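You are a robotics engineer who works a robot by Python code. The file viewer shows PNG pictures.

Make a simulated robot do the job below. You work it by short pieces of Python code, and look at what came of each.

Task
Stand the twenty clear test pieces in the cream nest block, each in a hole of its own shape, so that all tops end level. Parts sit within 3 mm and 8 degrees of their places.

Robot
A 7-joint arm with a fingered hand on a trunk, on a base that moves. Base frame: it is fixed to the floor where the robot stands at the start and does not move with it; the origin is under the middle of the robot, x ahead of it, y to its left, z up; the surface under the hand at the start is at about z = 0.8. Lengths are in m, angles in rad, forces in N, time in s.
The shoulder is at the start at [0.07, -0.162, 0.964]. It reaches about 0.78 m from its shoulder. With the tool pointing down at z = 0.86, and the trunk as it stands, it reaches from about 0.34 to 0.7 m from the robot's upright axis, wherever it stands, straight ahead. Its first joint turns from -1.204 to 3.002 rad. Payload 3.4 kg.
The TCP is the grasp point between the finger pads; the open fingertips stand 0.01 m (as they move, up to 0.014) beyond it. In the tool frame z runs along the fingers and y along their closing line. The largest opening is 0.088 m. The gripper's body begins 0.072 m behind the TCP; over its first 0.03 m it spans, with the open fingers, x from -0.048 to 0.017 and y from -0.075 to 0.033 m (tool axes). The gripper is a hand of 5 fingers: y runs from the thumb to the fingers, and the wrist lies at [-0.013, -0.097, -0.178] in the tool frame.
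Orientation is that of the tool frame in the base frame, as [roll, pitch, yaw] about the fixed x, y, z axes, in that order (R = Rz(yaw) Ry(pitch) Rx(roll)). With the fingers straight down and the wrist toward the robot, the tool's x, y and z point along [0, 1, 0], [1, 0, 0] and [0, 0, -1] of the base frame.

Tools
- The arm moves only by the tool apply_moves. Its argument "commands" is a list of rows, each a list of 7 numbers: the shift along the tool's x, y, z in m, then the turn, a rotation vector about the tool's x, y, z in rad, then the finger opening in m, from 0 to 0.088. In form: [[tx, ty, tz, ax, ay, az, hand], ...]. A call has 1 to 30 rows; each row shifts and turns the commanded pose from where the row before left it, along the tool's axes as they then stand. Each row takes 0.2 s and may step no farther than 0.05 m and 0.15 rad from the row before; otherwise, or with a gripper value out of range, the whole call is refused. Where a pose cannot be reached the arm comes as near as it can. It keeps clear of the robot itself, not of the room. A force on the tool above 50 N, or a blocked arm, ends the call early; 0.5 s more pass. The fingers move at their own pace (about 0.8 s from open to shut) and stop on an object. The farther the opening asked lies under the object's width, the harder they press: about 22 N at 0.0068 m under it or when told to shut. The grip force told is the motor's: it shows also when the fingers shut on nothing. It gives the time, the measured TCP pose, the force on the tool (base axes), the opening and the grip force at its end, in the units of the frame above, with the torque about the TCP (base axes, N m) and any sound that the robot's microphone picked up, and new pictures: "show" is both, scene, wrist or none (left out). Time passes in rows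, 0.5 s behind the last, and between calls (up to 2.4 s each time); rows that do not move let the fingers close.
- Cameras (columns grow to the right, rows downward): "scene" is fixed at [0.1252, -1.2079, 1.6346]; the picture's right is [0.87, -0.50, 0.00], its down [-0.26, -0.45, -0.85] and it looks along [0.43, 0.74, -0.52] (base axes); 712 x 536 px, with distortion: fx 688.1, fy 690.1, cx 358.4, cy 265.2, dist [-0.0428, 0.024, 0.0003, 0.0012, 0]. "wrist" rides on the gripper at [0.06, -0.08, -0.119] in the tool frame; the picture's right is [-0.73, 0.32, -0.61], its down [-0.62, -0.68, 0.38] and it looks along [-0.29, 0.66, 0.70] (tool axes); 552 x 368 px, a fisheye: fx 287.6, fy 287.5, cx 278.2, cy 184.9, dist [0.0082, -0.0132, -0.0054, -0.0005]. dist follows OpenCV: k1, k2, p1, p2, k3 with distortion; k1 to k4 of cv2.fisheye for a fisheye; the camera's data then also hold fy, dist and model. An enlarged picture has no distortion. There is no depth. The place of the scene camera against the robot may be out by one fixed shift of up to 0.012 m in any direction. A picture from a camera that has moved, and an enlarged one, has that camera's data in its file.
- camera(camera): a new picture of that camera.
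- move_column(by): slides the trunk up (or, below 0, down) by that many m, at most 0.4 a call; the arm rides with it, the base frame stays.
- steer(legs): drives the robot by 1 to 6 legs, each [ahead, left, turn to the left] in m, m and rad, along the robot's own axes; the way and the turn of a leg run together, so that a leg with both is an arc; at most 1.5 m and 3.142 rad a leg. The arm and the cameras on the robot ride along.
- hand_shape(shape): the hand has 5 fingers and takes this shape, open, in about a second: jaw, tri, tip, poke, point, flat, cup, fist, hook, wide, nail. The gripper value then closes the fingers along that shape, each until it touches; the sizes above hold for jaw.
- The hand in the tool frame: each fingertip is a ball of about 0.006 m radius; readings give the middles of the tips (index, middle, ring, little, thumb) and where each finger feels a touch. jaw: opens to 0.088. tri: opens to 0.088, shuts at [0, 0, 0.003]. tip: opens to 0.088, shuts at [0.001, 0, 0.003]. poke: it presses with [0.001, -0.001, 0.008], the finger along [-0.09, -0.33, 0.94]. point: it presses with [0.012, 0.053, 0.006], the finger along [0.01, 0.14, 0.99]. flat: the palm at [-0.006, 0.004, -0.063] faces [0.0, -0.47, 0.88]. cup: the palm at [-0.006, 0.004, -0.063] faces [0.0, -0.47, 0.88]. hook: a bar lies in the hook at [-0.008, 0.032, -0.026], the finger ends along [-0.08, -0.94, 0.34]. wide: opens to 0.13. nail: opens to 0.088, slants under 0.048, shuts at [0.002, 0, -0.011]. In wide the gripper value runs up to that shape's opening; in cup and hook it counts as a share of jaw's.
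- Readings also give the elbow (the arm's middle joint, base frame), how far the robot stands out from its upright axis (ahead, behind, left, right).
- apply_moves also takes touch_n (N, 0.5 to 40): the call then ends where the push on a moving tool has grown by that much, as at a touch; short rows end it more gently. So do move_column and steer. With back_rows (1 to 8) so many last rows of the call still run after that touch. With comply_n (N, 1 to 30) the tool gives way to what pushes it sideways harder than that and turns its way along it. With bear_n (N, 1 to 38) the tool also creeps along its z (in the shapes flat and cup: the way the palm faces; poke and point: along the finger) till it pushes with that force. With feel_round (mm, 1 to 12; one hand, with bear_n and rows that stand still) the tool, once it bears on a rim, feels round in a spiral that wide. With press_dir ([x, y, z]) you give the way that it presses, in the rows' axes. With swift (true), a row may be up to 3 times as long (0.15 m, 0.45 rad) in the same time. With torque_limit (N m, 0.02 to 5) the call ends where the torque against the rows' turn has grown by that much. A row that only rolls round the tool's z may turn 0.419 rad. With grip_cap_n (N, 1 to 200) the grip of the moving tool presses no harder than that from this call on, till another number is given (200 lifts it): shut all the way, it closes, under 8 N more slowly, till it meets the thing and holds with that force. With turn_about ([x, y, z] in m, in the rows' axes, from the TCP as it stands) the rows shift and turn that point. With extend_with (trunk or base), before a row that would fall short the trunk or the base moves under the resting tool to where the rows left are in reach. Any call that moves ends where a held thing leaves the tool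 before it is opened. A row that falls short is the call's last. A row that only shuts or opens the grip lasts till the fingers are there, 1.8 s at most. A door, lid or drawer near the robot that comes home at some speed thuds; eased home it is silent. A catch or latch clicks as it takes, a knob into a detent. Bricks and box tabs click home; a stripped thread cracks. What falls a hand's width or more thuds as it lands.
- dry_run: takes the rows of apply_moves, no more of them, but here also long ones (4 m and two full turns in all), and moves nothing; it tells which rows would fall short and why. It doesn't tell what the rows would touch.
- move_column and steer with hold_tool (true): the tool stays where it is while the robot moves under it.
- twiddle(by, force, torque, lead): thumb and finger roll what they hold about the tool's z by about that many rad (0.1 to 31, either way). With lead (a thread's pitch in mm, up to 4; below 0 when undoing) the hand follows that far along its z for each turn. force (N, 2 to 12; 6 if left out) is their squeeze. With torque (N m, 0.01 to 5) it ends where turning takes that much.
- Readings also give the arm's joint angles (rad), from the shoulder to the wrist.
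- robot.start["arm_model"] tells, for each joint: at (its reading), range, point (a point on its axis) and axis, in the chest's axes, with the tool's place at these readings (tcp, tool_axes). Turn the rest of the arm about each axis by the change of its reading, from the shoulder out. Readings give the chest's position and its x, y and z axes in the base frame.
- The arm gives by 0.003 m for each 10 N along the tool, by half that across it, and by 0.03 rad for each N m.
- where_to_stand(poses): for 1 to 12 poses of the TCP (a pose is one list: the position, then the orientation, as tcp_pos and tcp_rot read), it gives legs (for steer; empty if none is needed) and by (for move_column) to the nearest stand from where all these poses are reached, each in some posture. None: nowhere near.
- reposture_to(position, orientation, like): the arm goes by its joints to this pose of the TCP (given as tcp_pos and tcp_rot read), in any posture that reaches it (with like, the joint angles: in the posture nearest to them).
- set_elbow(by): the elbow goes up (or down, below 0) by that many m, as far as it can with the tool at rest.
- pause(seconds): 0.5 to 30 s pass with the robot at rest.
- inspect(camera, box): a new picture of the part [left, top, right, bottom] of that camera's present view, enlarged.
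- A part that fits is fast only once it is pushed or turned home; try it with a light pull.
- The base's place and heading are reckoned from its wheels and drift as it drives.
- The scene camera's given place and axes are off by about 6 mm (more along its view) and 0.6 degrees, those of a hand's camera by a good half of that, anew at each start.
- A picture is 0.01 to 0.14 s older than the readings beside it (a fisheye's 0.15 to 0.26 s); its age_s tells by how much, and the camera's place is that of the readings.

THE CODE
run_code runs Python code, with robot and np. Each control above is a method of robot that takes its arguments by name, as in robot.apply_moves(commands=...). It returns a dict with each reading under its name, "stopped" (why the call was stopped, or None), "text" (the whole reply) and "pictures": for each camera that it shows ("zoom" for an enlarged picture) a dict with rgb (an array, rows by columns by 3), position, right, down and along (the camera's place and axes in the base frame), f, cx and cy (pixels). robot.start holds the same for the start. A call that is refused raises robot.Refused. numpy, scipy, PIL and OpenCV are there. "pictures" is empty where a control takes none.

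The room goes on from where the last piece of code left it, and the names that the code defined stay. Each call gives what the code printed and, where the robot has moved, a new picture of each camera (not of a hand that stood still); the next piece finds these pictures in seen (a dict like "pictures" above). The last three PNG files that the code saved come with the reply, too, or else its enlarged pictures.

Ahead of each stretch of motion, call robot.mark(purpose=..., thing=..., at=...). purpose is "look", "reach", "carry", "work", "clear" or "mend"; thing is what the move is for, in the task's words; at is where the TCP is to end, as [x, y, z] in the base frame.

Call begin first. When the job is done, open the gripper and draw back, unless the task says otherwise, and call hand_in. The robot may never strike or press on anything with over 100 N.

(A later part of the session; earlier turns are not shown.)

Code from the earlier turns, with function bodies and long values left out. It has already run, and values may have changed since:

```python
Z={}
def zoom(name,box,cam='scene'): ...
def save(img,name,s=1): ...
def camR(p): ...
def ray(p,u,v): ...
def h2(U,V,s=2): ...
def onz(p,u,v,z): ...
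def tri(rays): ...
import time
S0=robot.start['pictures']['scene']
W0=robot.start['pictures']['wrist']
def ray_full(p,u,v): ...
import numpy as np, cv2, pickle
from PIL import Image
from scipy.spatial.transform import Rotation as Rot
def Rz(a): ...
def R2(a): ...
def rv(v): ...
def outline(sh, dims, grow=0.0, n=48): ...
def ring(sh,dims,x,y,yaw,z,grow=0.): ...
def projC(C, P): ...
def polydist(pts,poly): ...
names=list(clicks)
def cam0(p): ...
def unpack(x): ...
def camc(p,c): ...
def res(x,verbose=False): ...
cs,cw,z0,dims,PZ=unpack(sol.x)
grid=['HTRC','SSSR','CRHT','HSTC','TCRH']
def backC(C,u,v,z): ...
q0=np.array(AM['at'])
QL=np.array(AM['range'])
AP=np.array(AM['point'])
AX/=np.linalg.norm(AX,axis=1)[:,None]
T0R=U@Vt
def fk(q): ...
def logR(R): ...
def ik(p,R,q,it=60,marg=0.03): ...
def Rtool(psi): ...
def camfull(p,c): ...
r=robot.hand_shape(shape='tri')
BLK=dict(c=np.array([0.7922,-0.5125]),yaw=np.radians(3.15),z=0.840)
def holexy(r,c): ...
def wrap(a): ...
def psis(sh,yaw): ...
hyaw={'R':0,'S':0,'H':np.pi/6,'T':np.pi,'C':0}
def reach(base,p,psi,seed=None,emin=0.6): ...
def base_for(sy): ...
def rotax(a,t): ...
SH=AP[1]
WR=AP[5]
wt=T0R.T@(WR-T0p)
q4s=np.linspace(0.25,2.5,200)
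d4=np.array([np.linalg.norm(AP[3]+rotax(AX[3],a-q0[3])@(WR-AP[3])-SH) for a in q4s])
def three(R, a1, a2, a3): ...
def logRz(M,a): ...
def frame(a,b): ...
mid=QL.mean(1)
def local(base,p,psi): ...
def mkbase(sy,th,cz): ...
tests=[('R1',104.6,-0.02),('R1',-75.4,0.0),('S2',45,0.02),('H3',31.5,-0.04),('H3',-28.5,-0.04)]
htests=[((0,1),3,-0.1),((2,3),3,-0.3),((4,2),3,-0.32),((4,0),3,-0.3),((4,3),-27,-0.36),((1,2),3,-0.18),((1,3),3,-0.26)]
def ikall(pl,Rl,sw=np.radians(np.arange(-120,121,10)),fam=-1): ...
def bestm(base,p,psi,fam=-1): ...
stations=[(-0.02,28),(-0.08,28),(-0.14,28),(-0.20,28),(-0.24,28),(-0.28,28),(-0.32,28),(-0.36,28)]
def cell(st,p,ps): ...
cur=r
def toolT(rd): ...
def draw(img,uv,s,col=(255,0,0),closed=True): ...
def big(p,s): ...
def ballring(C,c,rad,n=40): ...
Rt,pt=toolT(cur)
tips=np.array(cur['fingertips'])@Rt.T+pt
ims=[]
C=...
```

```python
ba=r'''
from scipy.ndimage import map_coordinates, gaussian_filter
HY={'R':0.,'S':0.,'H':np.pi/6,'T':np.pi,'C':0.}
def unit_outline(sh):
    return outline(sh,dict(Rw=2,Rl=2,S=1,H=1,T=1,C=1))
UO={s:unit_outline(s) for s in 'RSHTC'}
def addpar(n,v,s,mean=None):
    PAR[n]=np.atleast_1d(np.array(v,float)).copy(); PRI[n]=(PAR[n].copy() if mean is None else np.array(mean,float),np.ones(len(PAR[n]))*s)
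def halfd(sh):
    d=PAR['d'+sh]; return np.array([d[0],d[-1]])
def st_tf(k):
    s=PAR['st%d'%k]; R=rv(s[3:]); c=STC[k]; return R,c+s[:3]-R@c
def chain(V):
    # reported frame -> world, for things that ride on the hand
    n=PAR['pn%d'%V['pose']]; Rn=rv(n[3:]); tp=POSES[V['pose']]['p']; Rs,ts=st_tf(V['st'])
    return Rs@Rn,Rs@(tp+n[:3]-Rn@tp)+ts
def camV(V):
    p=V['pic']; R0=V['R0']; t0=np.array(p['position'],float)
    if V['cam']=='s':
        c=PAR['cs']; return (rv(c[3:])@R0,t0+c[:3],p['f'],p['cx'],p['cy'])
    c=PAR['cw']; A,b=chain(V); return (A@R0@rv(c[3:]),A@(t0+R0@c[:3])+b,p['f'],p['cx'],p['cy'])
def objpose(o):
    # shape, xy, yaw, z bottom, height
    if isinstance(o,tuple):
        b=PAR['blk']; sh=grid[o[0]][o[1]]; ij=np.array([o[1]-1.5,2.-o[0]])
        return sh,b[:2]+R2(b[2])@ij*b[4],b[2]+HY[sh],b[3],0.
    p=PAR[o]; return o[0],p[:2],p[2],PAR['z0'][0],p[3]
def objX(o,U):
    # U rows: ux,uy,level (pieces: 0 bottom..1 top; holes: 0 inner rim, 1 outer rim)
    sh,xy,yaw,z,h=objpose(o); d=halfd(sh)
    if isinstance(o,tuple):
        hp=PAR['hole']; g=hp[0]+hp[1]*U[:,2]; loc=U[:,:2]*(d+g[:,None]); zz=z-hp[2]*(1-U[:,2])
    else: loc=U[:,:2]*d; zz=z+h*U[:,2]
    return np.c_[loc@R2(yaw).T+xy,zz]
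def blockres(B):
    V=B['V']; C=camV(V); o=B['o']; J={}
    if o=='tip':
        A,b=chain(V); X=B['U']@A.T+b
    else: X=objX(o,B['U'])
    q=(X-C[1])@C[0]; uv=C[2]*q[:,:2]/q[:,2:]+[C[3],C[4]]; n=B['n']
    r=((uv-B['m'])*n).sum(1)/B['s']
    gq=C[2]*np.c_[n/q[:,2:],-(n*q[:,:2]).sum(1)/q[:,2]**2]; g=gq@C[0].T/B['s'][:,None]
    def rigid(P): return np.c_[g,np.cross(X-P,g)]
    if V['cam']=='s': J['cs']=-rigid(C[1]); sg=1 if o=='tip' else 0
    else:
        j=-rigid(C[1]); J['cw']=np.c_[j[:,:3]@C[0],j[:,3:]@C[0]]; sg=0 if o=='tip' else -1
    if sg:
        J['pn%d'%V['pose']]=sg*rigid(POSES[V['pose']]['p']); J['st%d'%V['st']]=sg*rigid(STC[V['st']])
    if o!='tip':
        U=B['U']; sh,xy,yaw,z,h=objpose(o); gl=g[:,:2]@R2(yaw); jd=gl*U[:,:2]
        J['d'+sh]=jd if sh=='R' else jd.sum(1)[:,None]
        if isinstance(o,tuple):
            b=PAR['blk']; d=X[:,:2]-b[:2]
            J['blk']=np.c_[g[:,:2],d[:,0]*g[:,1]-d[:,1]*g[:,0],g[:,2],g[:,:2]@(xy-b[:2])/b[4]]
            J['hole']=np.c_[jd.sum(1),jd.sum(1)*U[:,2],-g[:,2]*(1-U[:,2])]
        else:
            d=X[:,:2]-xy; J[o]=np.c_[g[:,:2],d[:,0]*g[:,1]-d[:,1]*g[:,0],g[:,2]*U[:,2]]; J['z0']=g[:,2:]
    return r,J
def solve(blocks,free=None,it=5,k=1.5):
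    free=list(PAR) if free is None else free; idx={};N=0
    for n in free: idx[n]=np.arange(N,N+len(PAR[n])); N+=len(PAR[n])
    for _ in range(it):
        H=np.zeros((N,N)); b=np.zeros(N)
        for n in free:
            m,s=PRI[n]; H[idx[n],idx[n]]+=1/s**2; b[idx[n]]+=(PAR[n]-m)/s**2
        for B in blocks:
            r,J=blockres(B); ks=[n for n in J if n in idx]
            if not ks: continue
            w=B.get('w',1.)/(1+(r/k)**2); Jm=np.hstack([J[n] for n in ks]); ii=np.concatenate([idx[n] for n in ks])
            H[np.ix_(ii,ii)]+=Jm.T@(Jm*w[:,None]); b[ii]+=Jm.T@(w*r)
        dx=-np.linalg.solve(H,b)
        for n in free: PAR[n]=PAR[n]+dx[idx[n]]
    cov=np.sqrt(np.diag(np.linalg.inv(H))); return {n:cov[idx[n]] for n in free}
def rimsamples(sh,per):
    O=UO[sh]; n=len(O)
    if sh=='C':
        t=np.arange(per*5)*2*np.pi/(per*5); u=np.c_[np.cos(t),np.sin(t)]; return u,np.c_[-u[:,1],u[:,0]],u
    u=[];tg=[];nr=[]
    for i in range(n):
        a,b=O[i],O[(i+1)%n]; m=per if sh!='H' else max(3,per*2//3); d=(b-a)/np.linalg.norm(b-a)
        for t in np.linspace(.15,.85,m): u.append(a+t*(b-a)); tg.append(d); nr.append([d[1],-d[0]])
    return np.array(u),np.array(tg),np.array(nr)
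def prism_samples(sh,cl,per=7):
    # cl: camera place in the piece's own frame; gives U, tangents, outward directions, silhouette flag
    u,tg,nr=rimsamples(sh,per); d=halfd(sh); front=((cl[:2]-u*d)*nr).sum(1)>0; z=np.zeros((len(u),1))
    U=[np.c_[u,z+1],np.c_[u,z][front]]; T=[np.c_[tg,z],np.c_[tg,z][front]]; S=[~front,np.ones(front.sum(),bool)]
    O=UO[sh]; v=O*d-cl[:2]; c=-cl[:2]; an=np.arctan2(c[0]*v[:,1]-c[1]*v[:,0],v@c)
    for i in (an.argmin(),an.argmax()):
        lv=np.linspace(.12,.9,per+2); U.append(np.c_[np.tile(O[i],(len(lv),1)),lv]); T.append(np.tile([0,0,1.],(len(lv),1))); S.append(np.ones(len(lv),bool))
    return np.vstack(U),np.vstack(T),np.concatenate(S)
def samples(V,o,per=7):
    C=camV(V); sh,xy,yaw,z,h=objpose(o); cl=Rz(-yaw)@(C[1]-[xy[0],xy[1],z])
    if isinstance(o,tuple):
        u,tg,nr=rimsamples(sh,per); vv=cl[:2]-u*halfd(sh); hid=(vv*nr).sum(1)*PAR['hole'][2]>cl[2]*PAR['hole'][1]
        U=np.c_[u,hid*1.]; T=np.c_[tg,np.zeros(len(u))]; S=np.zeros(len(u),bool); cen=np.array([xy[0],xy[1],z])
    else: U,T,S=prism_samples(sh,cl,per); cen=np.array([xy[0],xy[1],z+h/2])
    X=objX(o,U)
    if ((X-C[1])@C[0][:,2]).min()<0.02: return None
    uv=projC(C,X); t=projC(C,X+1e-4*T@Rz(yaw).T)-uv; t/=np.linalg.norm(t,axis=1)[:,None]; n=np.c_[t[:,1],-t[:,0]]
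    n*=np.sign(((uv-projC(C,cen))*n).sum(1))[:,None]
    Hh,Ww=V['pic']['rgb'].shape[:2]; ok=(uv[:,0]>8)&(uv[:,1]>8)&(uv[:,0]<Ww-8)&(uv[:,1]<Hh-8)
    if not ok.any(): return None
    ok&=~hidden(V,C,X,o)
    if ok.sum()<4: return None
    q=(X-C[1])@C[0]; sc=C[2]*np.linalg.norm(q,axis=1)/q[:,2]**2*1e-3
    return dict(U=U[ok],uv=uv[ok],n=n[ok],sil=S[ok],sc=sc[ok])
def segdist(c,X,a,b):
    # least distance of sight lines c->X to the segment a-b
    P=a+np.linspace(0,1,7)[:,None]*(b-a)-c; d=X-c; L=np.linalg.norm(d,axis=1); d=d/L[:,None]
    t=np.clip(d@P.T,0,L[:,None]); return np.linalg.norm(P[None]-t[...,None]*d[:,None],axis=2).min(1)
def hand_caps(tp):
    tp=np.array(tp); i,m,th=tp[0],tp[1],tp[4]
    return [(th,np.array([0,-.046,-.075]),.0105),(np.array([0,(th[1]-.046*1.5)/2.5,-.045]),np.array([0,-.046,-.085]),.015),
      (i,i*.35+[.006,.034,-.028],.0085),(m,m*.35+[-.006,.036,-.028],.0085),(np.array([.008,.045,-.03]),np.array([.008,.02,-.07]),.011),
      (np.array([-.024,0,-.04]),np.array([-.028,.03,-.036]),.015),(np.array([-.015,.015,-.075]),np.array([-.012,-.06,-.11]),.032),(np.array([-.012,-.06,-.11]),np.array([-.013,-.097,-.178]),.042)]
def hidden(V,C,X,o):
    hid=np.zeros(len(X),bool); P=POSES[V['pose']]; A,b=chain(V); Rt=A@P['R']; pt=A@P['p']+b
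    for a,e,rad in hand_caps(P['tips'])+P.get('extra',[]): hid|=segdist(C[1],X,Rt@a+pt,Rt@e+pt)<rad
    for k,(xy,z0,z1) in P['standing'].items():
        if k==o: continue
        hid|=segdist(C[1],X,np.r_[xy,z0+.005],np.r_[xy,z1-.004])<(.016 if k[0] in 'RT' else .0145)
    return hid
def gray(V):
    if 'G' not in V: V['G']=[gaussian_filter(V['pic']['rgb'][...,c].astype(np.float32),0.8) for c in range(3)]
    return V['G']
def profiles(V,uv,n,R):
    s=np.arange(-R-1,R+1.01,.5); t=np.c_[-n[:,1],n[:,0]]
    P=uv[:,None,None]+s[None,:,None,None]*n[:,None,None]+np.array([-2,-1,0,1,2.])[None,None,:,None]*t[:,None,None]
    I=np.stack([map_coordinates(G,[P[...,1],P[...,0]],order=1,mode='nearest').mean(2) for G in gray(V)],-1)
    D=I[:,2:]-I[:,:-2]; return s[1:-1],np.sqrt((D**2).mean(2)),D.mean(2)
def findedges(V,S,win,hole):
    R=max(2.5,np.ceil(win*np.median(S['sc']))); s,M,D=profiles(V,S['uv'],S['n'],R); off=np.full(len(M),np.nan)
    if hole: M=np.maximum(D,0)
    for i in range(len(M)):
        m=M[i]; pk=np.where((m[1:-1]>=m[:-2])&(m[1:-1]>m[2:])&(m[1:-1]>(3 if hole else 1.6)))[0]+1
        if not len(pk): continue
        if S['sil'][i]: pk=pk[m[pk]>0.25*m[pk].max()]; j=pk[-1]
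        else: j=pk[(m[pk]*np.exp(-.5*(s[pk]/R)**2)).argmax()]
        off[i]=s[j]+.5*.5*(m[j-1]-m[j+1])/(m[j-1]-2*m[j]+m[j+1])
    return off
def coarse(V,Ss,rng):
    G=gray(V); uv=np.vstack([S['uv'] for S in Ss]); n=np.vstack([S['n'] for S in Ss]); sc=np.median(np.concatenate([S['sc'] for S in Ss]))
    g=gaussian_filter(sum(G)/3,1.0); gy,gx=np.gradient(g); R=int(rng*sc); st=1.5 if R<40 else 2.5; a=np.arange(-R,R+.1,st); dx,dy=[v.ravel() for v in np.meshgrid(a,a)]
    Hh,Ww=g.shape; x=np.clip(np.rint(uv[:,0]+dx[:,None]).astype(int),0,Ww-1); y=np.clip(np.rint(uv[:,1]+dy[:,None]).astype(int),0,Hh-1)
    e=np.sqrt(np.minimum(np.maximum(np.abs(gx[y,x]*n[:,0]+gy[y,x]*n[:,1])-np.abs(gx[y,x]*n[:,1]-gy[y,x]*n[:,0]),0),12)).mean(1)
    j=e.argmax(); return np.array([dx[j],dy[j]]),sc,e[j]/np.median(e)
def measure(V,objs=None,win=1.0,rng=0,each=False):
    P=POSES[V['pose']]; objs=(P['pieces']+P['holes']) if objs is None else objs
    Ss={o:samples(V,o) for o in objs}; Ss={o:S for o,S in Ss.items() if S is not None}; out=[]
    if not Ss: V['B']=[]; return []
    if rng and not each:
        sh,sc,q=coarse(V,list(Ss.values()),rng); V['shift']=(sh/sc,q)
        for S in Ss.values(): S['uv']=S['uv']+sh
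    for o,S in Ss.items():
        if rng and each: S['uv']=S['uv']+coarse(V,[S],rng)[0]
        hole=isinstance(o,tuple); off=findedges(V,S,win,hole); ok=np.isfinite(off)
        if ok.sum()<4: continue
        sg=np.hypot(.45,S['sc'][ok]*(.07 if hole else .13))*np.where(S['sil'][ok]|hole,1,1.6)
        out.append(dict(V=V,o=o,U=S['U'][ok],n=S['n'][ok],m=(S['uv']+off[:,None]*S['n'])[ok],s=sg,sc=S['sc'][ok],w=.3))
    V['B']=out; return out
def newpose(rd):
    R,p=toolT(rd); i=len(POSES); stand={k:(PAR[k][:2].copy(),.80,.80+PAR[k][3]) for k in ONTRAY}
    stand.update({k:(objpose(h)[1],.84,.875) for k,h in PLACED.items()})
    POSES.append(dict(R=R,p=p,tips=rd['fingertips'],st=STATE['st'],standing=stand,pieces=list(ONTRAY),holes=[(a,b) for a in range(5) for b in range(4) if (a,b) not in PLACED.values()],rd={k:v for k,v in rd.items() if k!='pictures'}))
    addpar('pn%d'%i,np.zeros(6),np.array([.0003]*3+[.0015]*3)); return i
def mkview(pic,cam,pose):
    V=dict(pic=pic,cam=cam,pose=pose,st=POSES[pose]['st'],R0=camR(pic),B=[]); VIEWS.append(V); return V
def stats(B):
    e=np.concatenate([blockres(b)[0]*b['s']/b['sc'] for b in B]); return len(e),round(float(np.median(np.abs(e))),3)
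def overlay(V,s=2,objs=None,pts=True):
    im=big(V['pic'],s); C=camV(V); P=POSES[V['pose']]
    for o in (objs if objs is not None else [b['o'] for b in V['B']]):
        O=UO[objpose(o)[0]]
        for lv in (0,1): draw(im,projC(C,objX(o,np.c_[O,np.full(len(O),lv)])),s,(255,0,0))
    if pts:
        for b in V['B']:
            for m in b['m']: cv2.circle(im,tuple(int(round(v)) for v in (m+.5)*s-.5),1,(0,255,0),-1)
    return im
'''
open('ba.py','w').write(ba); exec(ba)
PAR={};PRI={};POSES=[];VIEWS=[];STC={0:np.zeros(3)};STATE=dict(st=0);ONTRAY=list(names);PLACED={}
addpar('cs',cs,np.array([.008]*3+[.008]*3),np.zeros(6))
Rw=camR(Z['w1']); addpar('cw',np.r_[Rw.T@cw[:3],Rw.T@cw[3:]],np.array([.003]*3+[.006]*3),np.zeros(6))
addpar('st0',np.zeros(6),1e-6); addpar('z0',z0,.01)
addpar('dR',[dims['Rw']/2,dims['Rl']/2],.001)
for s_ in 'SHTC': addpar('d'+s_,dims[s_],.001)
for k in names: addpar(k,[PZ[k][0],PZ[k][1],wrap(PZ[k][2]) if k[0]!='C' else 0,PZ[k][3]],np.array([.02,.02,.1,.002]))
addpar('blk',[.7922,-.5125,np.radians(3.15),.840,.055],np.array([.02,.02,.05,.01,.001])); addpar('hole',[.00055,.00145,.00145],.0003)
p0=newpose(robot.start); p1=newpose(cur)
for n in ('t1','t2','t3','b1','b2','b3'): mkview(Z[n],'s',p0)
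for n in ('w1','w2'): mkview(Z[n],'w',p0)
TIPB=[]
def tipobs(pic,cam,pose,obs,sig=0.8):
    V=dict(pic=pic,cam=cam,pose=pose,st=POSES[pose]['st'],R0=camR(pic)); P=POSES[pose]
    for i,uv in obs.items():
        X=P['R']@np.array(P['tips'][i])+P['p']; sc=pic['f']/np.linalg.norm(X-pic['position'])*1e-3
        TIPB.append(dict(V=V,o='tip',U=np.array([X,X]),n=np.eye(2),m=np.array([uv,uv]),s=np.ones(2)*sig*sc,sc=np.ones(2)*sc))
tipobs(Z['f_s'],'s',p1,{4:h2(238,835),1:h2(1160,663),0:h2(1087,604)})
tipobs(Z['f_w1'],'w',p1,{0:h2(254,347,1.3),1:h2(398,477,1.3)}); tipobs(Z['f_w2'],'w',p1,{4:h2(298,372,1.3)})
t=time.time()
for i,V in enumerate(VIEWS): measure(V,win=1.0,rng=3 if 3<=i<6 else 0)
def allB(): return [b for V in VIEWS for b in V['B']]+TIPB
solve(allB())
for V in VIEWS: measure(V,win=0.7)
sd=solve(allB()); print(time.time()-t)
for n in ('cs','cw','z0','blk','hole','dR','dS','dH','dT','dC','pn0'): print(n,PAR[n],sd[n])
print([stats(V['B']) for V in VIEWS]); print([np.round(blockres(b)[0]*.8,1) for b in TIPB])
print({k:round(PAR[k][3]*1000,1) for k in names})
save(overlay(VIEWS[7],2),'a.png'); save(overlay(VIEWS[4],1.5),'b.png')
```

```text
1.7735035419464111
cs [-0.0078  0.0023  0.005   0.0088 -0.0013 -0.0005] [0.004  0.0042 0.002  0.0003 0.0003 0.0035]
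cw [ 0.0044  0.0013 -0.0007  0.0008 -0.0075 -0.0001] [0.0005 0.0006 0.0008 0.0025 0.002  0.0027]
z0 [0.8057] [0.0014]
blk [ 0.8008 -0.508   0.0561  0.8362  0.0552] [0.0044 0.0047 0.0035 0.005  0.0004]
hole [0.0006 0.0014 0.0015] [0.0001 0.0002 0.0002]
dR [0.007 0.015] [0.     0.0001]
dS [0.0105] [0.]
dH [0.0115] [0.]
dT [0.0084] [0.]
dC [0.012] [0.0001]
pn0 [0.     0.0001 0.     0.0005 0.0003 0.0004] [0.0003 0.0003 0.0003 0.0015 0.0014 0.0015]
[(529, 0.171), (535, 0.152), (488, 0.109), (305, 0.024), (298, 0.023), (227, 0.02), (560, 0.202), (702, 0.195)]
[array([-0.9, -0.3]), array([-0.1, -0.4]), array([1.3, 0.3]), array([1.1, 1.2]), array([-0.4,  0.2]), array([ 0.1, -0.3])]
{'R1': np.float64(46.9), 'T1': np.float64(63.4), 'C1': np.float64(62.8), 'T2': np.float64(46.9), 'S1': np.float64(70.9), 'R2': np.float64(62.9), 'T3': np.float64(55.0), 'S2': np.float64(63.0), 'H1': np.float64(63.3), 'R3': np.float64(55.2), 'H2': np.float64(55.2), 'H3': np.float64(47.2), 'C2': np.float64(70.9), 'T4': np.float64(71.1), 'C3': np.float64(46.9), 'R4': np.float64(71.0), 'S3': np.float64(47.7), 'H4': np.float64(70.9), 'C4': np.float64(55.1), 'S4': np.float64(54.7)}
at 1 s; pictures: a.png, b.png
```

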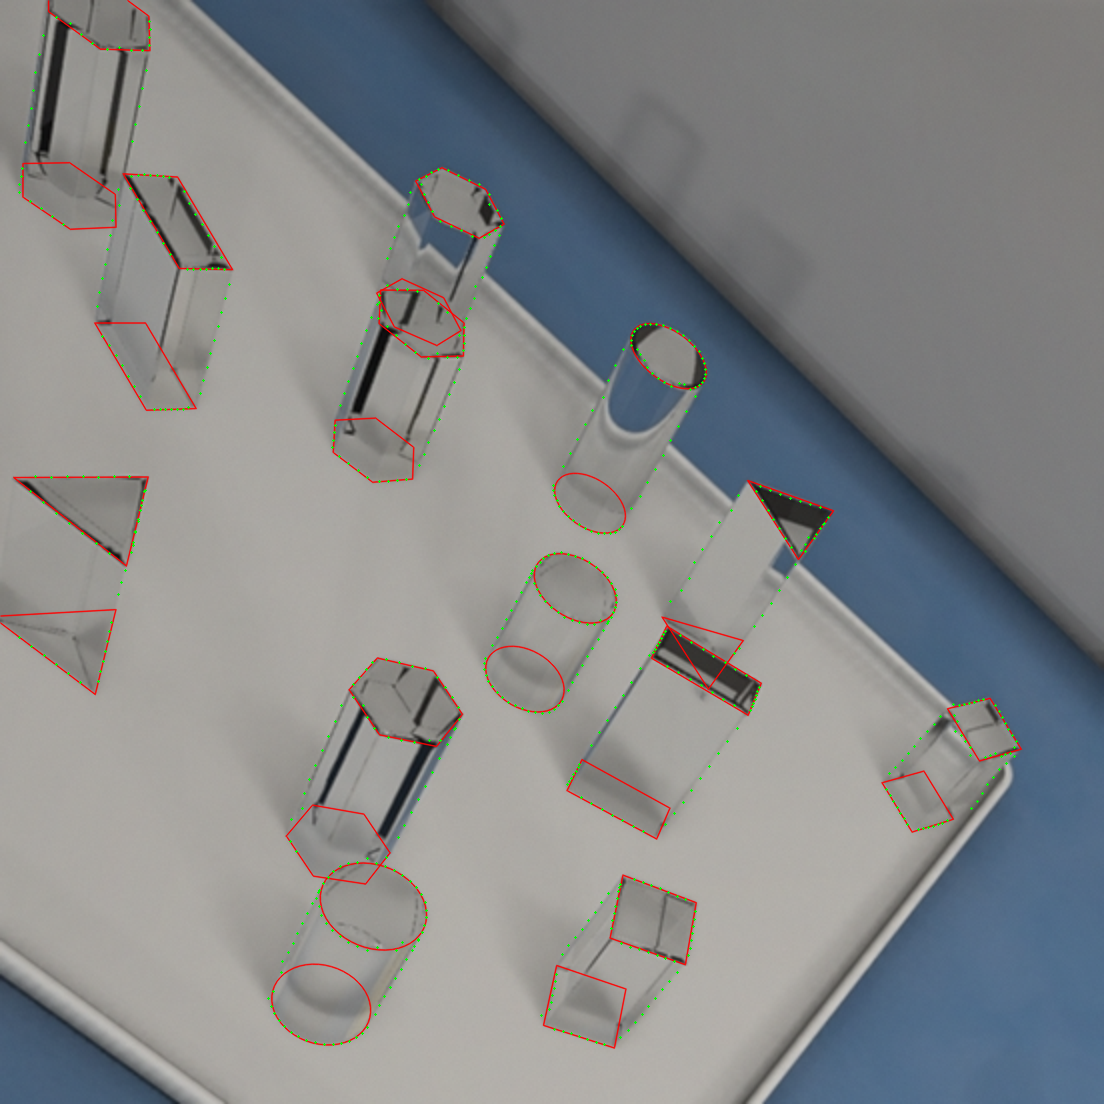

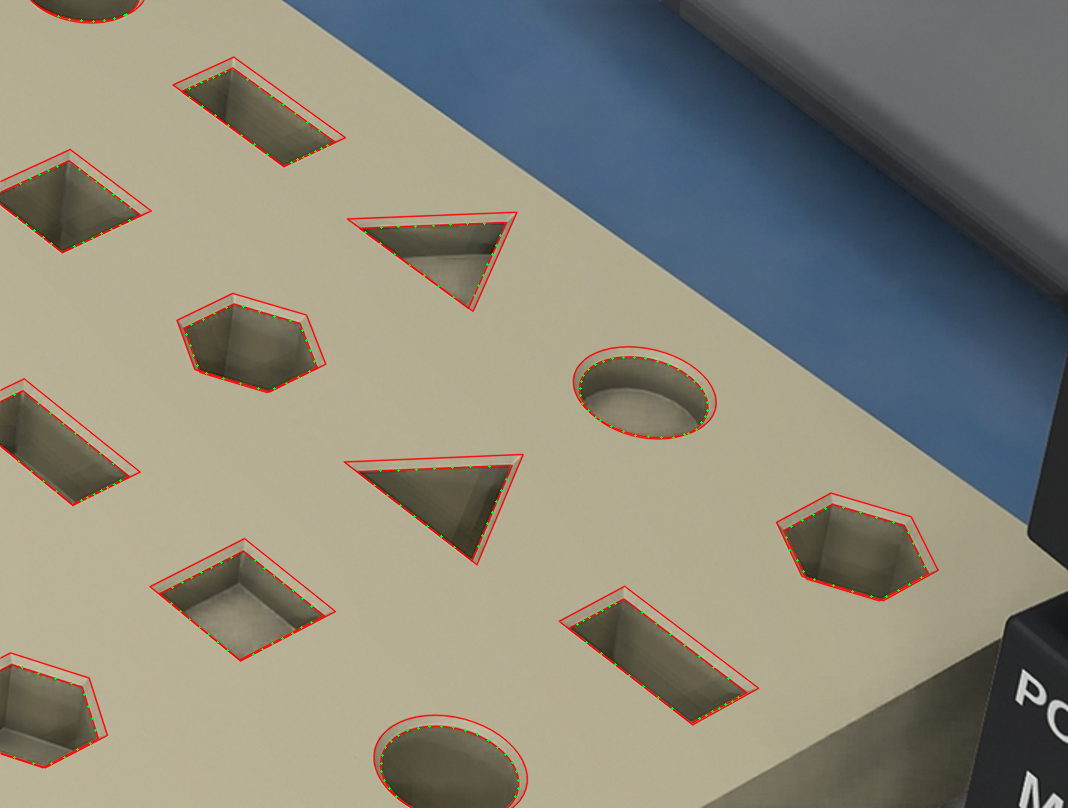

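```python
def fishproj(C,X,p=W0):
    q=(np.atleast_2d(X)-C[1])@C[0]; rr=np.hypot(q[:,0],q[:,1]); t=np.arctan2(rr,q[:,2]); k=p['dist']
    td=t*(1+k[0]*t**2+k[1]*t**4+k[2]*t**6+k[3]*t**8); return np.c_[p['f']*td*q[:,0]/rr+p['cx'],p['fy']*td*q[:,1]/rr+p['cy']]
def sceneproj(X):
    c=PAR['cs']; q=(np.atleast_2d(X)-S0['position']-c[:3])@(rv(c[3:])@camR(S0)); xy=q[:,:2]/q[:,2:]; r2=(xy**2).sum(1,keepdims=True)
    return xy*(1+S0['dist'][0]*r2+S0['dist'][1]*r2*r2)*[S0['f'],S0['fy']]+[S0['cx'],S0['cy']]
Rt0,pt0=toolT(robot.start); MR=Rt0.T@camR(W0); Mt=Rt0.T@(W0['position']-pt0); print(Mt)
def wcam(pose):
    P=POSES[pose]; return camV(dict(pic=dict(position=P['p']+P['R']@Mt,f=1,cx=0,cy=0),R0=P['R']@MR,cam='w',pose=pose,st=P['st']))
def shot(cam,pose,X,half=None,minhalf=46):
    uv=fishproj(wcam(pose),X) if cam=='w' else sceneproj(X); lo,hi=uv.min(0),uv.max(0); c=(lo+hi)/2
    h=half or max(minhalf,(hi-lo).max()/2+12); Wd,Hd=(552,368) if cam=='w' else (712,536); hv=np.array([h*(1 if cam=='w' else 1.33),h])
    c=np.clip(c,hv,[Wd,Hd]-hv); box=[int(v) for v in np.r_[c-hv,c+hv]]
    return mkview(robot.inspect(camera='wrist' if cam=='w' else 'scene',box=box)['pictures']['zoom'],cam,pose)
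def tile(pose,box): return mkview(robot.inspect(camera='wrist',box=box)['pictures']['zoom'],'w',pose)
V=tile(p1,[305,235,400,330]); measure(V,rng=8); print(V['shift'],[b['o'] for b in V['B']]); sd=solve(allB()); measure(V,win=.7); sd=solve(allB())
for n in ('cs','cw','z0','blk'): print(n,PAR[n],sd[n])
save(overlay(V,1.5),'a.png')
BL=(0.169,0.089,np.radians(28),1.085)
pl,Rl=local(BL,[*PAR['H3'][:2],0.955],PAR['H3'][2]); print(pl,np.degrees(PAR['H3'][2]))
o,d=ikall(pl,Rl,sw=np.radians(np.arange(20,111,15)))
for s,q,m,j in o: print(round(np.degrees(s)),q.round(2),round(m,2))
qa=np.array(cur['joint angles']); qb=[q for s,q,m,j in o if abs(np.degrees(s)-65)<1 and q[1]<1.35][0]
for u in np.linspace(0,1,11):
    p,R,ps,_=fk(qa+(qb-qa)*u); print(round(u,1),p+[0,0,1.085],ps[3]+[0,0,1.085])
print(robot.where_to_stand(poses=[[*PAR['S2'][:2],0.86,*Rot.from_matrix(Rtool(PAR['S2'][2])).as_euler('xyz')]])['text'])
```

```text
[ 0.061  -0.08   -0.1177]
(array([-3.1921, -3.1921]), np.float64(1.9313189250035658)) []
cs [-0.0077  0.0022  0.0051  0.0088 -0.0013 -0.0004] [0.004  0.0042 0.002  0.0003 0.0003 0.0035]
cw [ 0.0044  0.0014 -0.0006  0.0009 -0.0076 -0.0002] [0.0005 0.0006 0.0008 0.0025 0.002  0.0027]
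z0 [0.8057] [0.0014]
blk [ 0.8009 -0.5079  0.0562  0.8362  0.0552] [0.0044 0.0047 0.0035 0.005  0.0004]
[ 0.6572 -0.3416 -0.13  ] 30.7840082012313
35 [-1.03  2.56  0.37  0.96  2.63 -0.6  -0.21] 0.01
50 [-1.1   2.46  0.64  0.96  2.26 -0.68 -0.04] 0.05
50 [ 2.04  0.68 -2.5   0.96  2.26 -0.68 -0.04] 0.07
65 [ 1.93  0.76 -2.19  0.96  1.96 -0.79  0.06] 0.38
80 [ 1.79  0.81 -1.85  0.96  1.71 -0.92  0.1 ] 0.49
95 [ 1.63  0.82 -1.5   0.96  1.48 -1.05  0.1 ] 0.36
110 [ 1.48  0.79 -1.15  0.96  1.26 -1.18  0.08] 0.24
0.0 [ 0.5218 -0.1611  1.2501] [ 0.224  -0.2998  1.3152]
0.1 [ 0.5368 -0.0972  1.2482] [ 0.2373 -0.3058  1.3018]
0.2 [ 0.5572 -0.057   1.2771] [ 0.2495 -0.3117  1.2875]
0.3 [ 0.592  -0.0541  1.3187] [ 0.2604 -0.3175  1.2724]
0.4 [ 0.6406 -0.0914  1.3485] [ 0.2701 -0.3233  1.2568]
0.5 [ 0.6928 -0.1591  1.3455] [ 0.2784 -0.3289  1.2406]
0.6 [ 0.7341 -0.2382  1.3008] [ 0.2853 -0.3346  1.2239]
0.7 [ 0.7521 -0.3076  1.2202] [ 0.2909 -0.3401  1.207 ]
0.8 [ 0.7415 -0.3507  1.1215] [ 0.2951 -0.3455  1.19  ]
0.9 [ 0.7063 -0.3607  1.0268] [ 0.2979 -0.3509  1.1728]
1.0 [ 0.6572 -0.3415  0.955 ] [ 0.2994 -0.3562  1.1557]
legs: [[0.15, 0.075, 0.0], [0.0, 0.0, 1.047]]
by: 0.0
at 1 s; pictures: scene, wrist, a.png
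```

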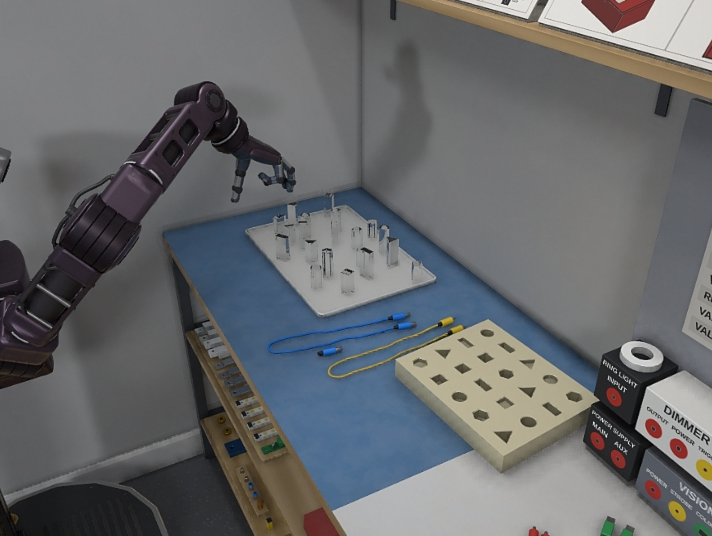

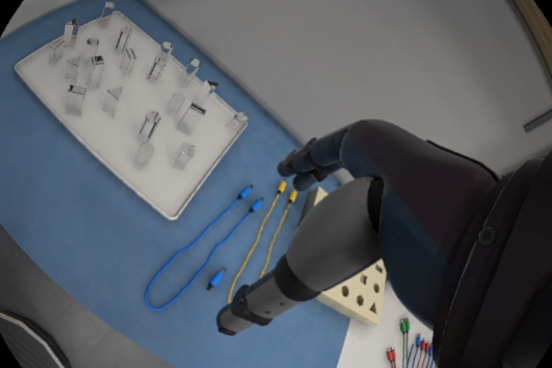

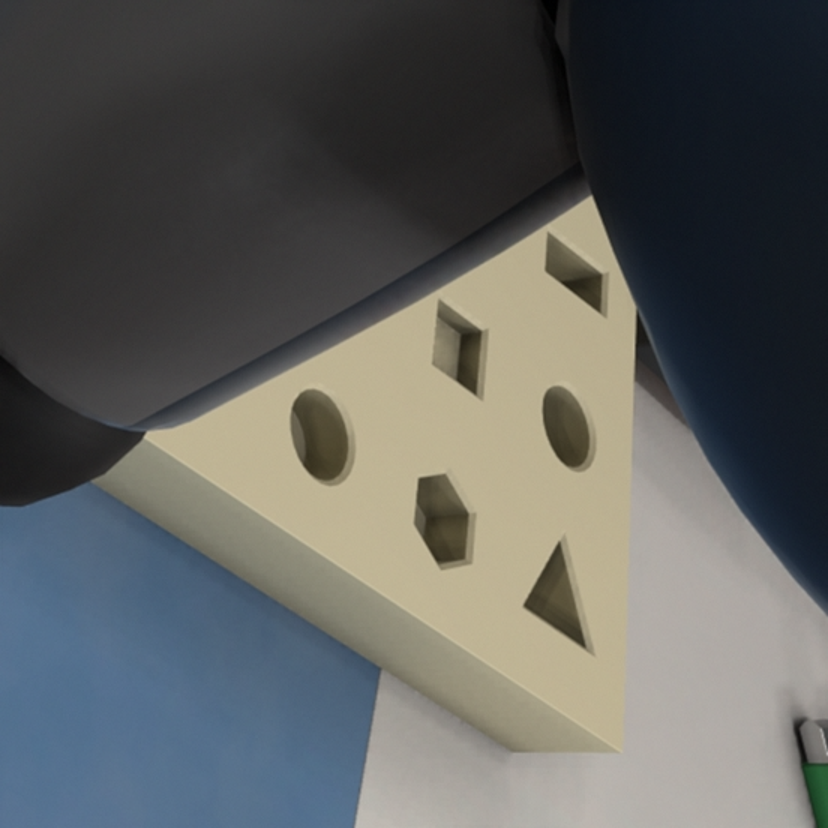

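```python
ba2=r'''
PALM=np.array([(336,140),(352,118),(385,113),(440,140),(500,172),(560,140),(560,380),(428,380),(430,340),(391,292),(376,258),(376,205),(341,178)],np.float32)
def hand_caps(tp):
    tp=np.array(tp); i,m,th=tp[0],tp[1],tp[4]; base=np.array([0,-.045,-.075])
    return [(th,base,.009),(th*.4+base*.6,base,.0135),
      (i,i*.35+[.006,.034,-.028],.008),(m,m*.35+[-.006,.036,-.028],.008),(np.array([.008,.045,-.03]),np.array([.008,.02,-.07]),.011),
      (np.array([-.024,0,-.04]),np.array([-.028,.03,-.036]),.015)]
BODY=[(np.array([-.015,.015,-.075]),np.array([-.012,-.06,-.11]),.032),(np.array([-.012,-.06,-.11]),np.array([-.013,-.097,-.178]),.042)]
def hidden(V,C,X,o):
    hid=np.zeros(len(X),bool); P=POSES[V['pose']]; A,b=chain(V); Rt=A@P['R']; pt=A@P['p']+b
    for a,e,rad in hand_caps(P['tips'])+P.get('extra',[])+(BODY if V['cam']=='s' else []): hid|=segdist(C[1],X,Rt@a+pt,Rt@e+pt)<rad
    if V['cam']=='w': hid|=np.array([cv2.pointPolygonTest(PALM,(float(u),float(v)),False)>0 for u,v in fishproj(C,X)])
    for k,(xy,z0,z1) in P['standing'].items():
        if k==o: continue
        hid|=segdist(C[1],X,np.r_[xy,z0+.005],np.r_[xy,z1-.004])<(.016 if k[0] in 'RT' else .0145)
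    return hid
'''
open('ba2.py','w').write(ba2); exec(ba2)
measure(V,rng=8); print(V['shift'],[b['o'] for b in V['B']]); sd=solve(allB()); measure(V,win=.7); sd=solve(allB())
for n in ('cs','cw','z0','blk'): print(n,PAR[n],sd[n])
print(stats(V['B']))
o1,d1=ray_full(S0,430,6); o2,d2=ray_full(S0,705,94); nrm=np.cross(d1,d2)
for u,v in ((515,2),(533,24),(548,46)):
    o,d=ray_full(W0,u,v); print(o+d*((o1-o)@nrm)/(d@nrm))
save(np.array(Image.fromarray(W0['rgb'][0:140,440:552]).resize((672,840),Image.BICUBIC)),'a.png')
```

```text
(array([-3.1945, -3.1945]), np.float64(1.7907021293851233)) []
cs [-0.0078  0.0023  0.005   0.0088 -0.0013 -0.0006] [0.004  0.0042 0.002  0.0003 0.0003 0.0035]
cw [ 0.0044  0.0013 -0.0006  0.0008 -0.0075 -0.0001] [0.0005 0.0006 0.0008 0.0025 0.002  0.0027]
z0 [0.8057] [0.0014]
blk [ 0.8008 -0.508   0.0561  0.8362  0.0552] [0.0044 0.0047 0.0035 0.005  0.0004]
Traceback (most recent call last):
  File "code19", line 22, in <module>
    print(stats(V['B']))
          ~~~~~^^^^^^^^
ValueError: need at least one array to concatenate
at 1 s; pictures: none, as the robot has not moved
```

```python
Ss={o:samples(V,o) for o in POSES[p1]['holes']}; print({o:(len(S['uv']),S['sc'].mean()) for o,S in Ss.items() if S})
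print({k:v for k,v in V['pic'].items() if k!='rgb'})
save(overlay(V,1.5,objs=[(2,0),(3,0),(4,0),(3,1),(4,1),(4,2)]),'b.png')
o1,d1=ray_full(S0,430,6); o2,d2=ray_full(S0,705,94); nrm=np.cross(d1,d2)
for u,v in ((515,2),(533,24),(548,46)):
    o,d=ray_full(W0,u,v); print(o+d*((o1-o)@nrm)/(d@nrm))
save(np.array(Image.fromarray(W0['rgb'][0:140,440:552]).resize((448,560),Image.BICUBIC)),'a.png')
```

```text
{(0, 0): (5, np.float64(2.485505819471173)), (0, 1): (21, np.float64(2.337876972290157)), (1, 1): (4, np.float64(2.3376401697912943))}
{'position': array([ 0.444 , -0.1034,  1.2455]), 'right': array([ 0.3241, -0.726 ,  0.6065]), 'down': array([-0.6821, -0.6235, -0.3819]), 'along': array([ 0.6555, -0.2899, -0.6974]), 'f': 1327.8, 'cx': -116.9, 'cy': -234.9, 'age_s': 0.218}
[ 0.8971 -0.258   1.3851]
[ 0.8802 -0.2954  1.3904]
[ 0.8665 -0.3317  1.3946]
at 1 s; pictures: b.png, a.png
```

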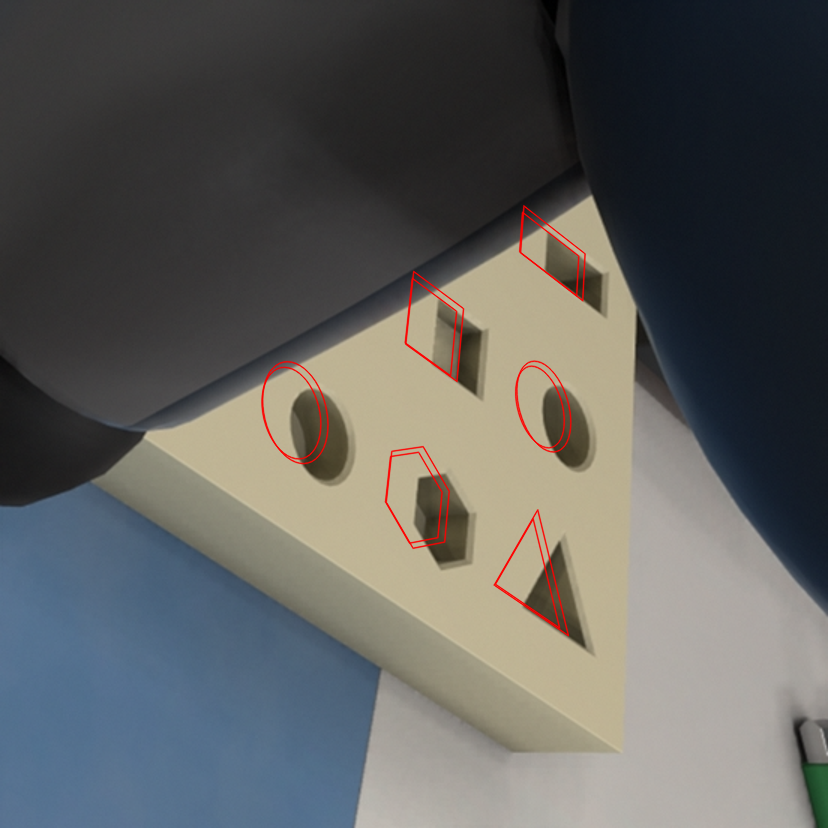

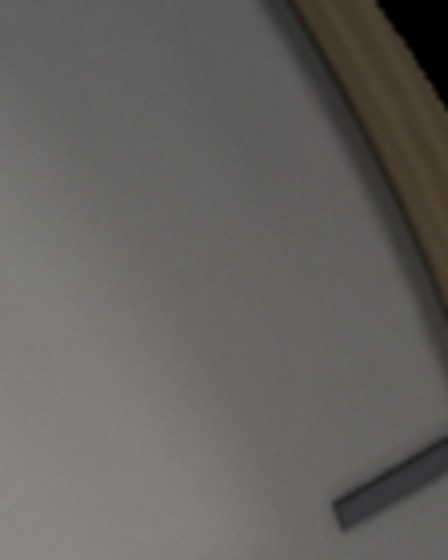

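```python
def rayC(C,u,v):
    d=C[0]@np.array([(u-C[3])/C[2],(v-C[4])/C[2],1.]); return C[1],d/np.linalg.norm(d)
def tmpV(pic,cam,pose): return dict(pic=pic,cam=cam,pose=pose,st=POSES[pose]['st'],R0=camR(pic))
Cs=camV(tmpV(Z['f_s'],'s',p1)); Cw=camV(tmpV(Z['h3'],'w',p1)); P=POSES[p1]
for nm,a,b in (('thMCP',(318,385),(392,548)),('thIP',(265,660),(258,628)),('thbase',(372,150),(575,385))):
    X,e=tri([rayC(Cs,*h2(*a)),rayC(Cw,*h2(*b,1.5))]); print(nm,P['R'].T@(X-P['p']),np.round(e,4))
def onx(C,uv,x):
    o,d=rayC(C,*uv); o=P['R'].T@(o-P['p']); d=P['R'].T@d; return o+d*(x-o[0])/d[0]
for nm,a,x in (('mid DIP',(1220,555),-.014),('mid PIP',(1197,347),-.014),('little DIP',(818,543),-.039),('little PIP',(985,500),-.042),('ring DIP',(775,560),-.026),('ring PIP',(990,520),-.028),('little MCP',(975,200),-.042),('idx DIP',(1078,512),0.001)):
    print(nm,onx(Cs,h2(*a),x))
```

```text
thMCP [ 0.0023 -0.0362 -0.0435] [0.0004 0.0004]
thIP [ 0.0014 -0.0447 -0.0159] [0.0002 0.0002]
thbase [ 0.0047 -0.0245 -0.069 ] [0.0038 0.0038]
mid DIP [-0.014   0.0544 -0.0111]
mid PIP [-0.014   0.053  -0.0347]
little DIP [-0.039  -0.0003 -0.0345]
little PIP [-0.042   0.0166 -0.0365]
ring DIP [-0.026   0.0003 -0.0275]
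ring PIP [-0.028   0.0229 -0.0275]
little MCP [-0.042   0.0176 -0.0682]
idx DIP [ 0.001   0.0452 -0.0123]
at 1 s; pictures: none, as the robot has not moved
```

```python
ba3=r'''
def hand_caps(tp):
    tp=np.array(tp); i,m,th=tp[0],tp[1],tp[4]; base=np.array([.002,-.026,-.07]); mcp=np.array([.002,-.036+(th[1]+.05)*.25,-.0435])
    return [(th,mcp,.0085),(mcp,base,.011),(mcp*.4+base*.6,base,.014),
      (i,i*.4+[.004,.028,-.034],.008),(m,m*.4+[-.009,.032,-.035],.008),(np.array([.008,.04,-.035]),np.array([.008,.02,-.07]),.009),
      (np.array([-.03,0,-.035]),np.array([-.033,.02,-.033]),.014)]
'''
open('ba3.py','w').write(ba3); exec(ba3)
measure(V,rng=12); print(V['shift'],[b['o'] for b in V['B']]); sd=solve(allB(),it=8); measure(V,win=.7); sd=solve(allB())
for n in ('cs','cw','z0','blk'): print(n,PAR[n],sd[n])
print(stats(V['B']))
def brief(rd): print({k:rd[k] for k in ('stopped','clock','tcp_pos','tcp_rot','contact_force','opening','grasp_force','joint angles','robot x, y, heading','chest position') if k in rd})
robot.mark(purpose="reach",thing="clear hexagon test piece",at=[0.5235,-0.164,1.249])
cur=robot.move_column(by=0.121); brief(cur)
p2=newpose(cur)
new=[shot('w',p2,np.array([[*PAR[k][:2],z] for k in g for z in (.8,.87)])) for g in (['R1','T1','S2','R2','T3','H1'],['H3','S3','S4','C4','H2'])]
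new.append(shot('w',p2,np.array([[*objpose(h)[1],.84] for h in ((2,0),(4,0),(4,2))])))
for V in new: measure(V,rng=5); print(V.get('shift'))
solve(allB())
for V in new: measure(V,win=.7)
sd=solve(allB())
for n in ('cs','cw','z0','blk','pn2'): print(n,PAR[n],sd[n])
print([stats(V['B']) for V in VIEWS if V['B']])
```

```text
(array([7.098 , 5.2728]), np.float64(10.011037878011726)) [(3, 0), (4, 0), (4, 1)]
cs [-0.0078  0.0015  0.0053  0.0088 -0.0013 -0.0003] [0.0039 0.0042 0.002  0.0003 0.0003 0.0035]
cw [ 0.0044  0.0014 -0.0007  0.0009 -0.0077 -0.0001] [0.0005 0.0006 0.0008 0.0024 0.0018 0.0026]
z0 [0.8055] [0.0014]
blk [ 0.7957 -0.5137  0.0563  0.8424  0.0548] [0.0018 0.0017 0.0035 0.0014 0.0002]
(71, 0.059)
{'stopped': None, 'clock': 2.9, 'tcp_pos': [0.5227, -0.165, 1.2476], 'tcp_rot': [-3.14, -0.002, 1.57], 'contact_force': [-1.3, 1.0, 0.7], 'opening': 0.0865, 'grasp_force': 0.1, 'joint angles': [2.597, 0.55, -2.065, 1.271, -1.171, 1.408, -2.534], 'robot x, y, heading': [-0.0018, 0.003, 0.0], 'chest position': [0.001, -0.0009, 1.085]}
(array([ 0.    , -1.1129]), np.float64(2.3353145622044513))
(array([ 0.58, -1.16]), np.float64(2.325431881415032))
(array([-1.5776, -1.5776]), np.float64(3.5871236722911024))
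cs [-0.0073  0.003   0.0047  0.0087 -0.0012 -0.0005] [0.0038 0.0032 0.0015 0.0003 0.0003 0.0034]
cw [ 0.0044  0.0014 -0.0007  0.0007 -0.0081 -0.001 ] [0.0005 0.0006 0.0008 0.0023 0.0016 0.0025]
z0 [0.8059] [0.0011]
blk [ 0.7961 -0.5125  0.0562  0.8419  0.0548] [0.0015 0.0014 0.0035 0.0011 0.0002]
pn2 [-0.0002 -0.0002  0.0001 -0.002   0.0007  0.0002] [0.0002 0.0002 0.0003 0.0009 0.001  0.0009]
[(529, 0.175), (535, 0.154), (488, 0.112), (305, 0.027), (298, 0.023), (227, 0.022), (560, 0.201), (702, 0.19), (71, 0.086), (717, 0.266), (760, 0.219), (30, 0.068)]
at 3 s; pictures: scene, wrist, 030_zoom.png, 031_zoom.png, 032_zoom.png
```

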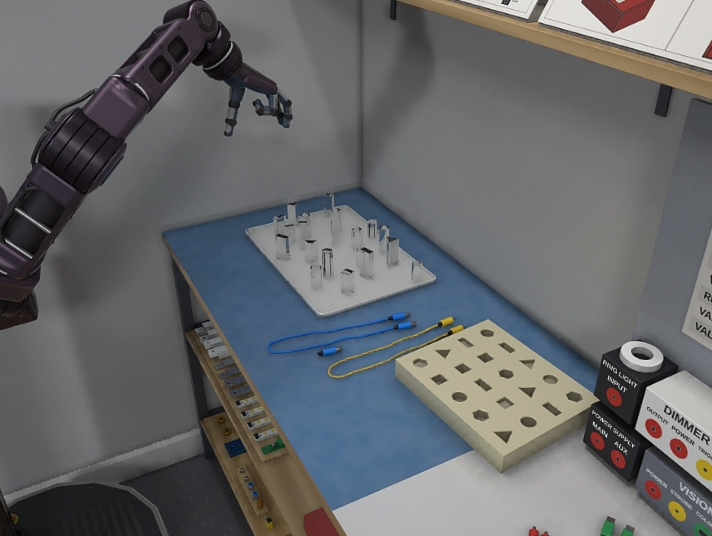

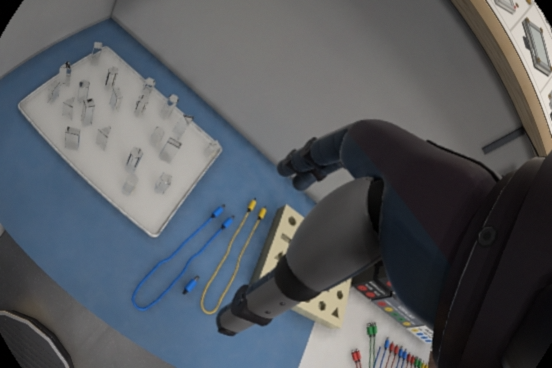

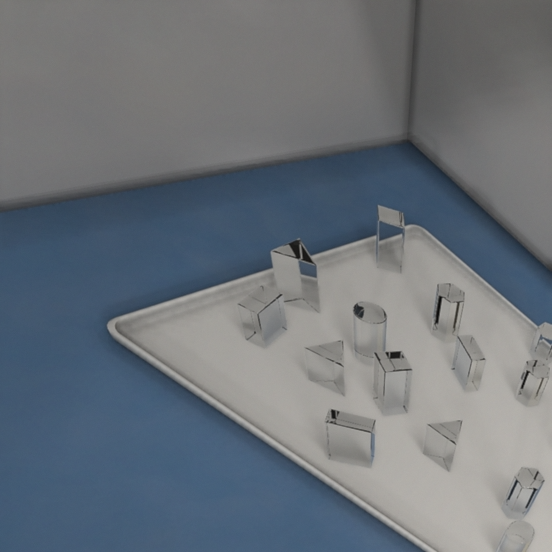

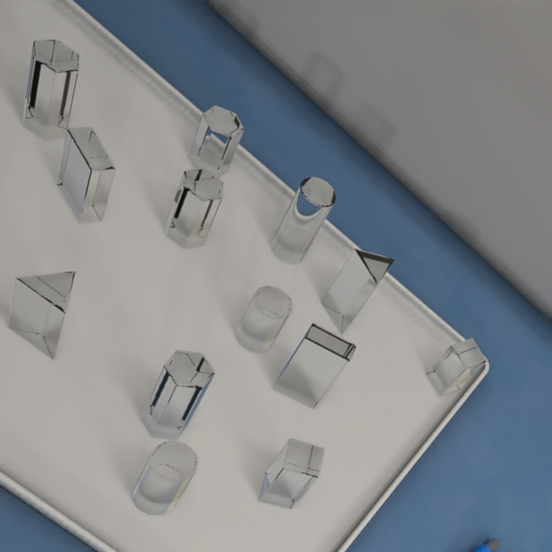

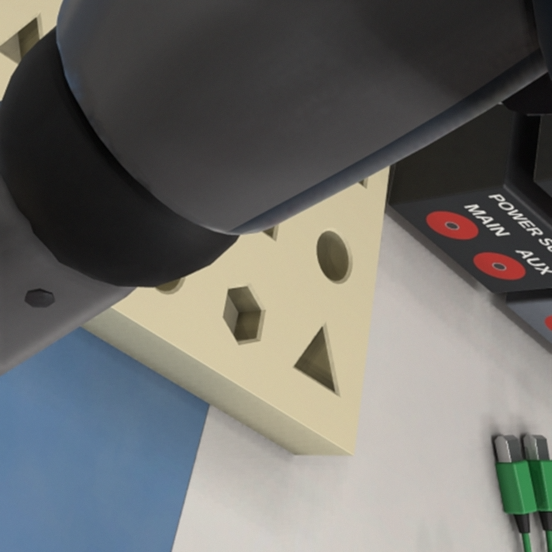

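```python
pl,Rl=local(BL,[*PAR['H3'][:2],0.975],PAR['H3'][2])
o,d=ikall(pl,Rl,sw=np.radians([70])); qb=[q for s,q,m,j in o if q[1]<1.35][0]; print(qb)
tgt=pl+[0,0,1.085]
robot.mark(purpose="reach",thing="clear hexagon test piece",at=tgt.tolist())
try:
    cur=robot.reposture_to(position=tgt.tolist(),orientation=Rot.from_matrix(Rl).as_euler('xyz').tolist(),like=qb.tolist()); print(cur['text']); print(tgt,Rot.from_matrix(Rl).as_euler('xyz'))
except robot.Refused as e: print('refused',e)
```

```text
[ 1.933   0.7687 -2.095   0.9423  1.8985 -0.8701  0.0636]
clock: 7.6
tcp_pos: [0.6566, -0.3406, 0.9754]
tcp_rot: [3.141, 0.001, 1.617]
contact_force: [-0.2, 0.6, -1.0]
moment: [0.0, -0.01, -0.03]
opening: 0.0865
grasp_force: 0.1
shape: tri
fingertips: [[0.0059, 0.0491, 0.0013], [-0.0069, 0.0499, 0.0024], [-0.0211, -0.0063, -0.0465], [-0.0315, -0.0066, -0.0506], [0.0003, -0.0504, 0.0013]]
joint angles: [1.911, 0.785, -2.014, 0.967, 1.819, -0.904, 0.098]
elbow: [0.299, -0.3605, 1.1502]
trunk travel left (down, up): [-0.571, 0.369]
robot x, y, heading: [-0.0018, 0.003, 0.0]
stands out: [0.722, 0.261, 0.261, 0.435]
chest position: [0.0006, -0.0019, 1.0833]
chest axes: [[1.0, 0.0, -0.001], [0.0, 1.0, 0.002], [0.001, -0.002, 1.0]]
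[ 0.6569 -0.3418  0.975 ] [3.1416 0.     1.6171]
at 8 s; pictures: scene, wrist
```

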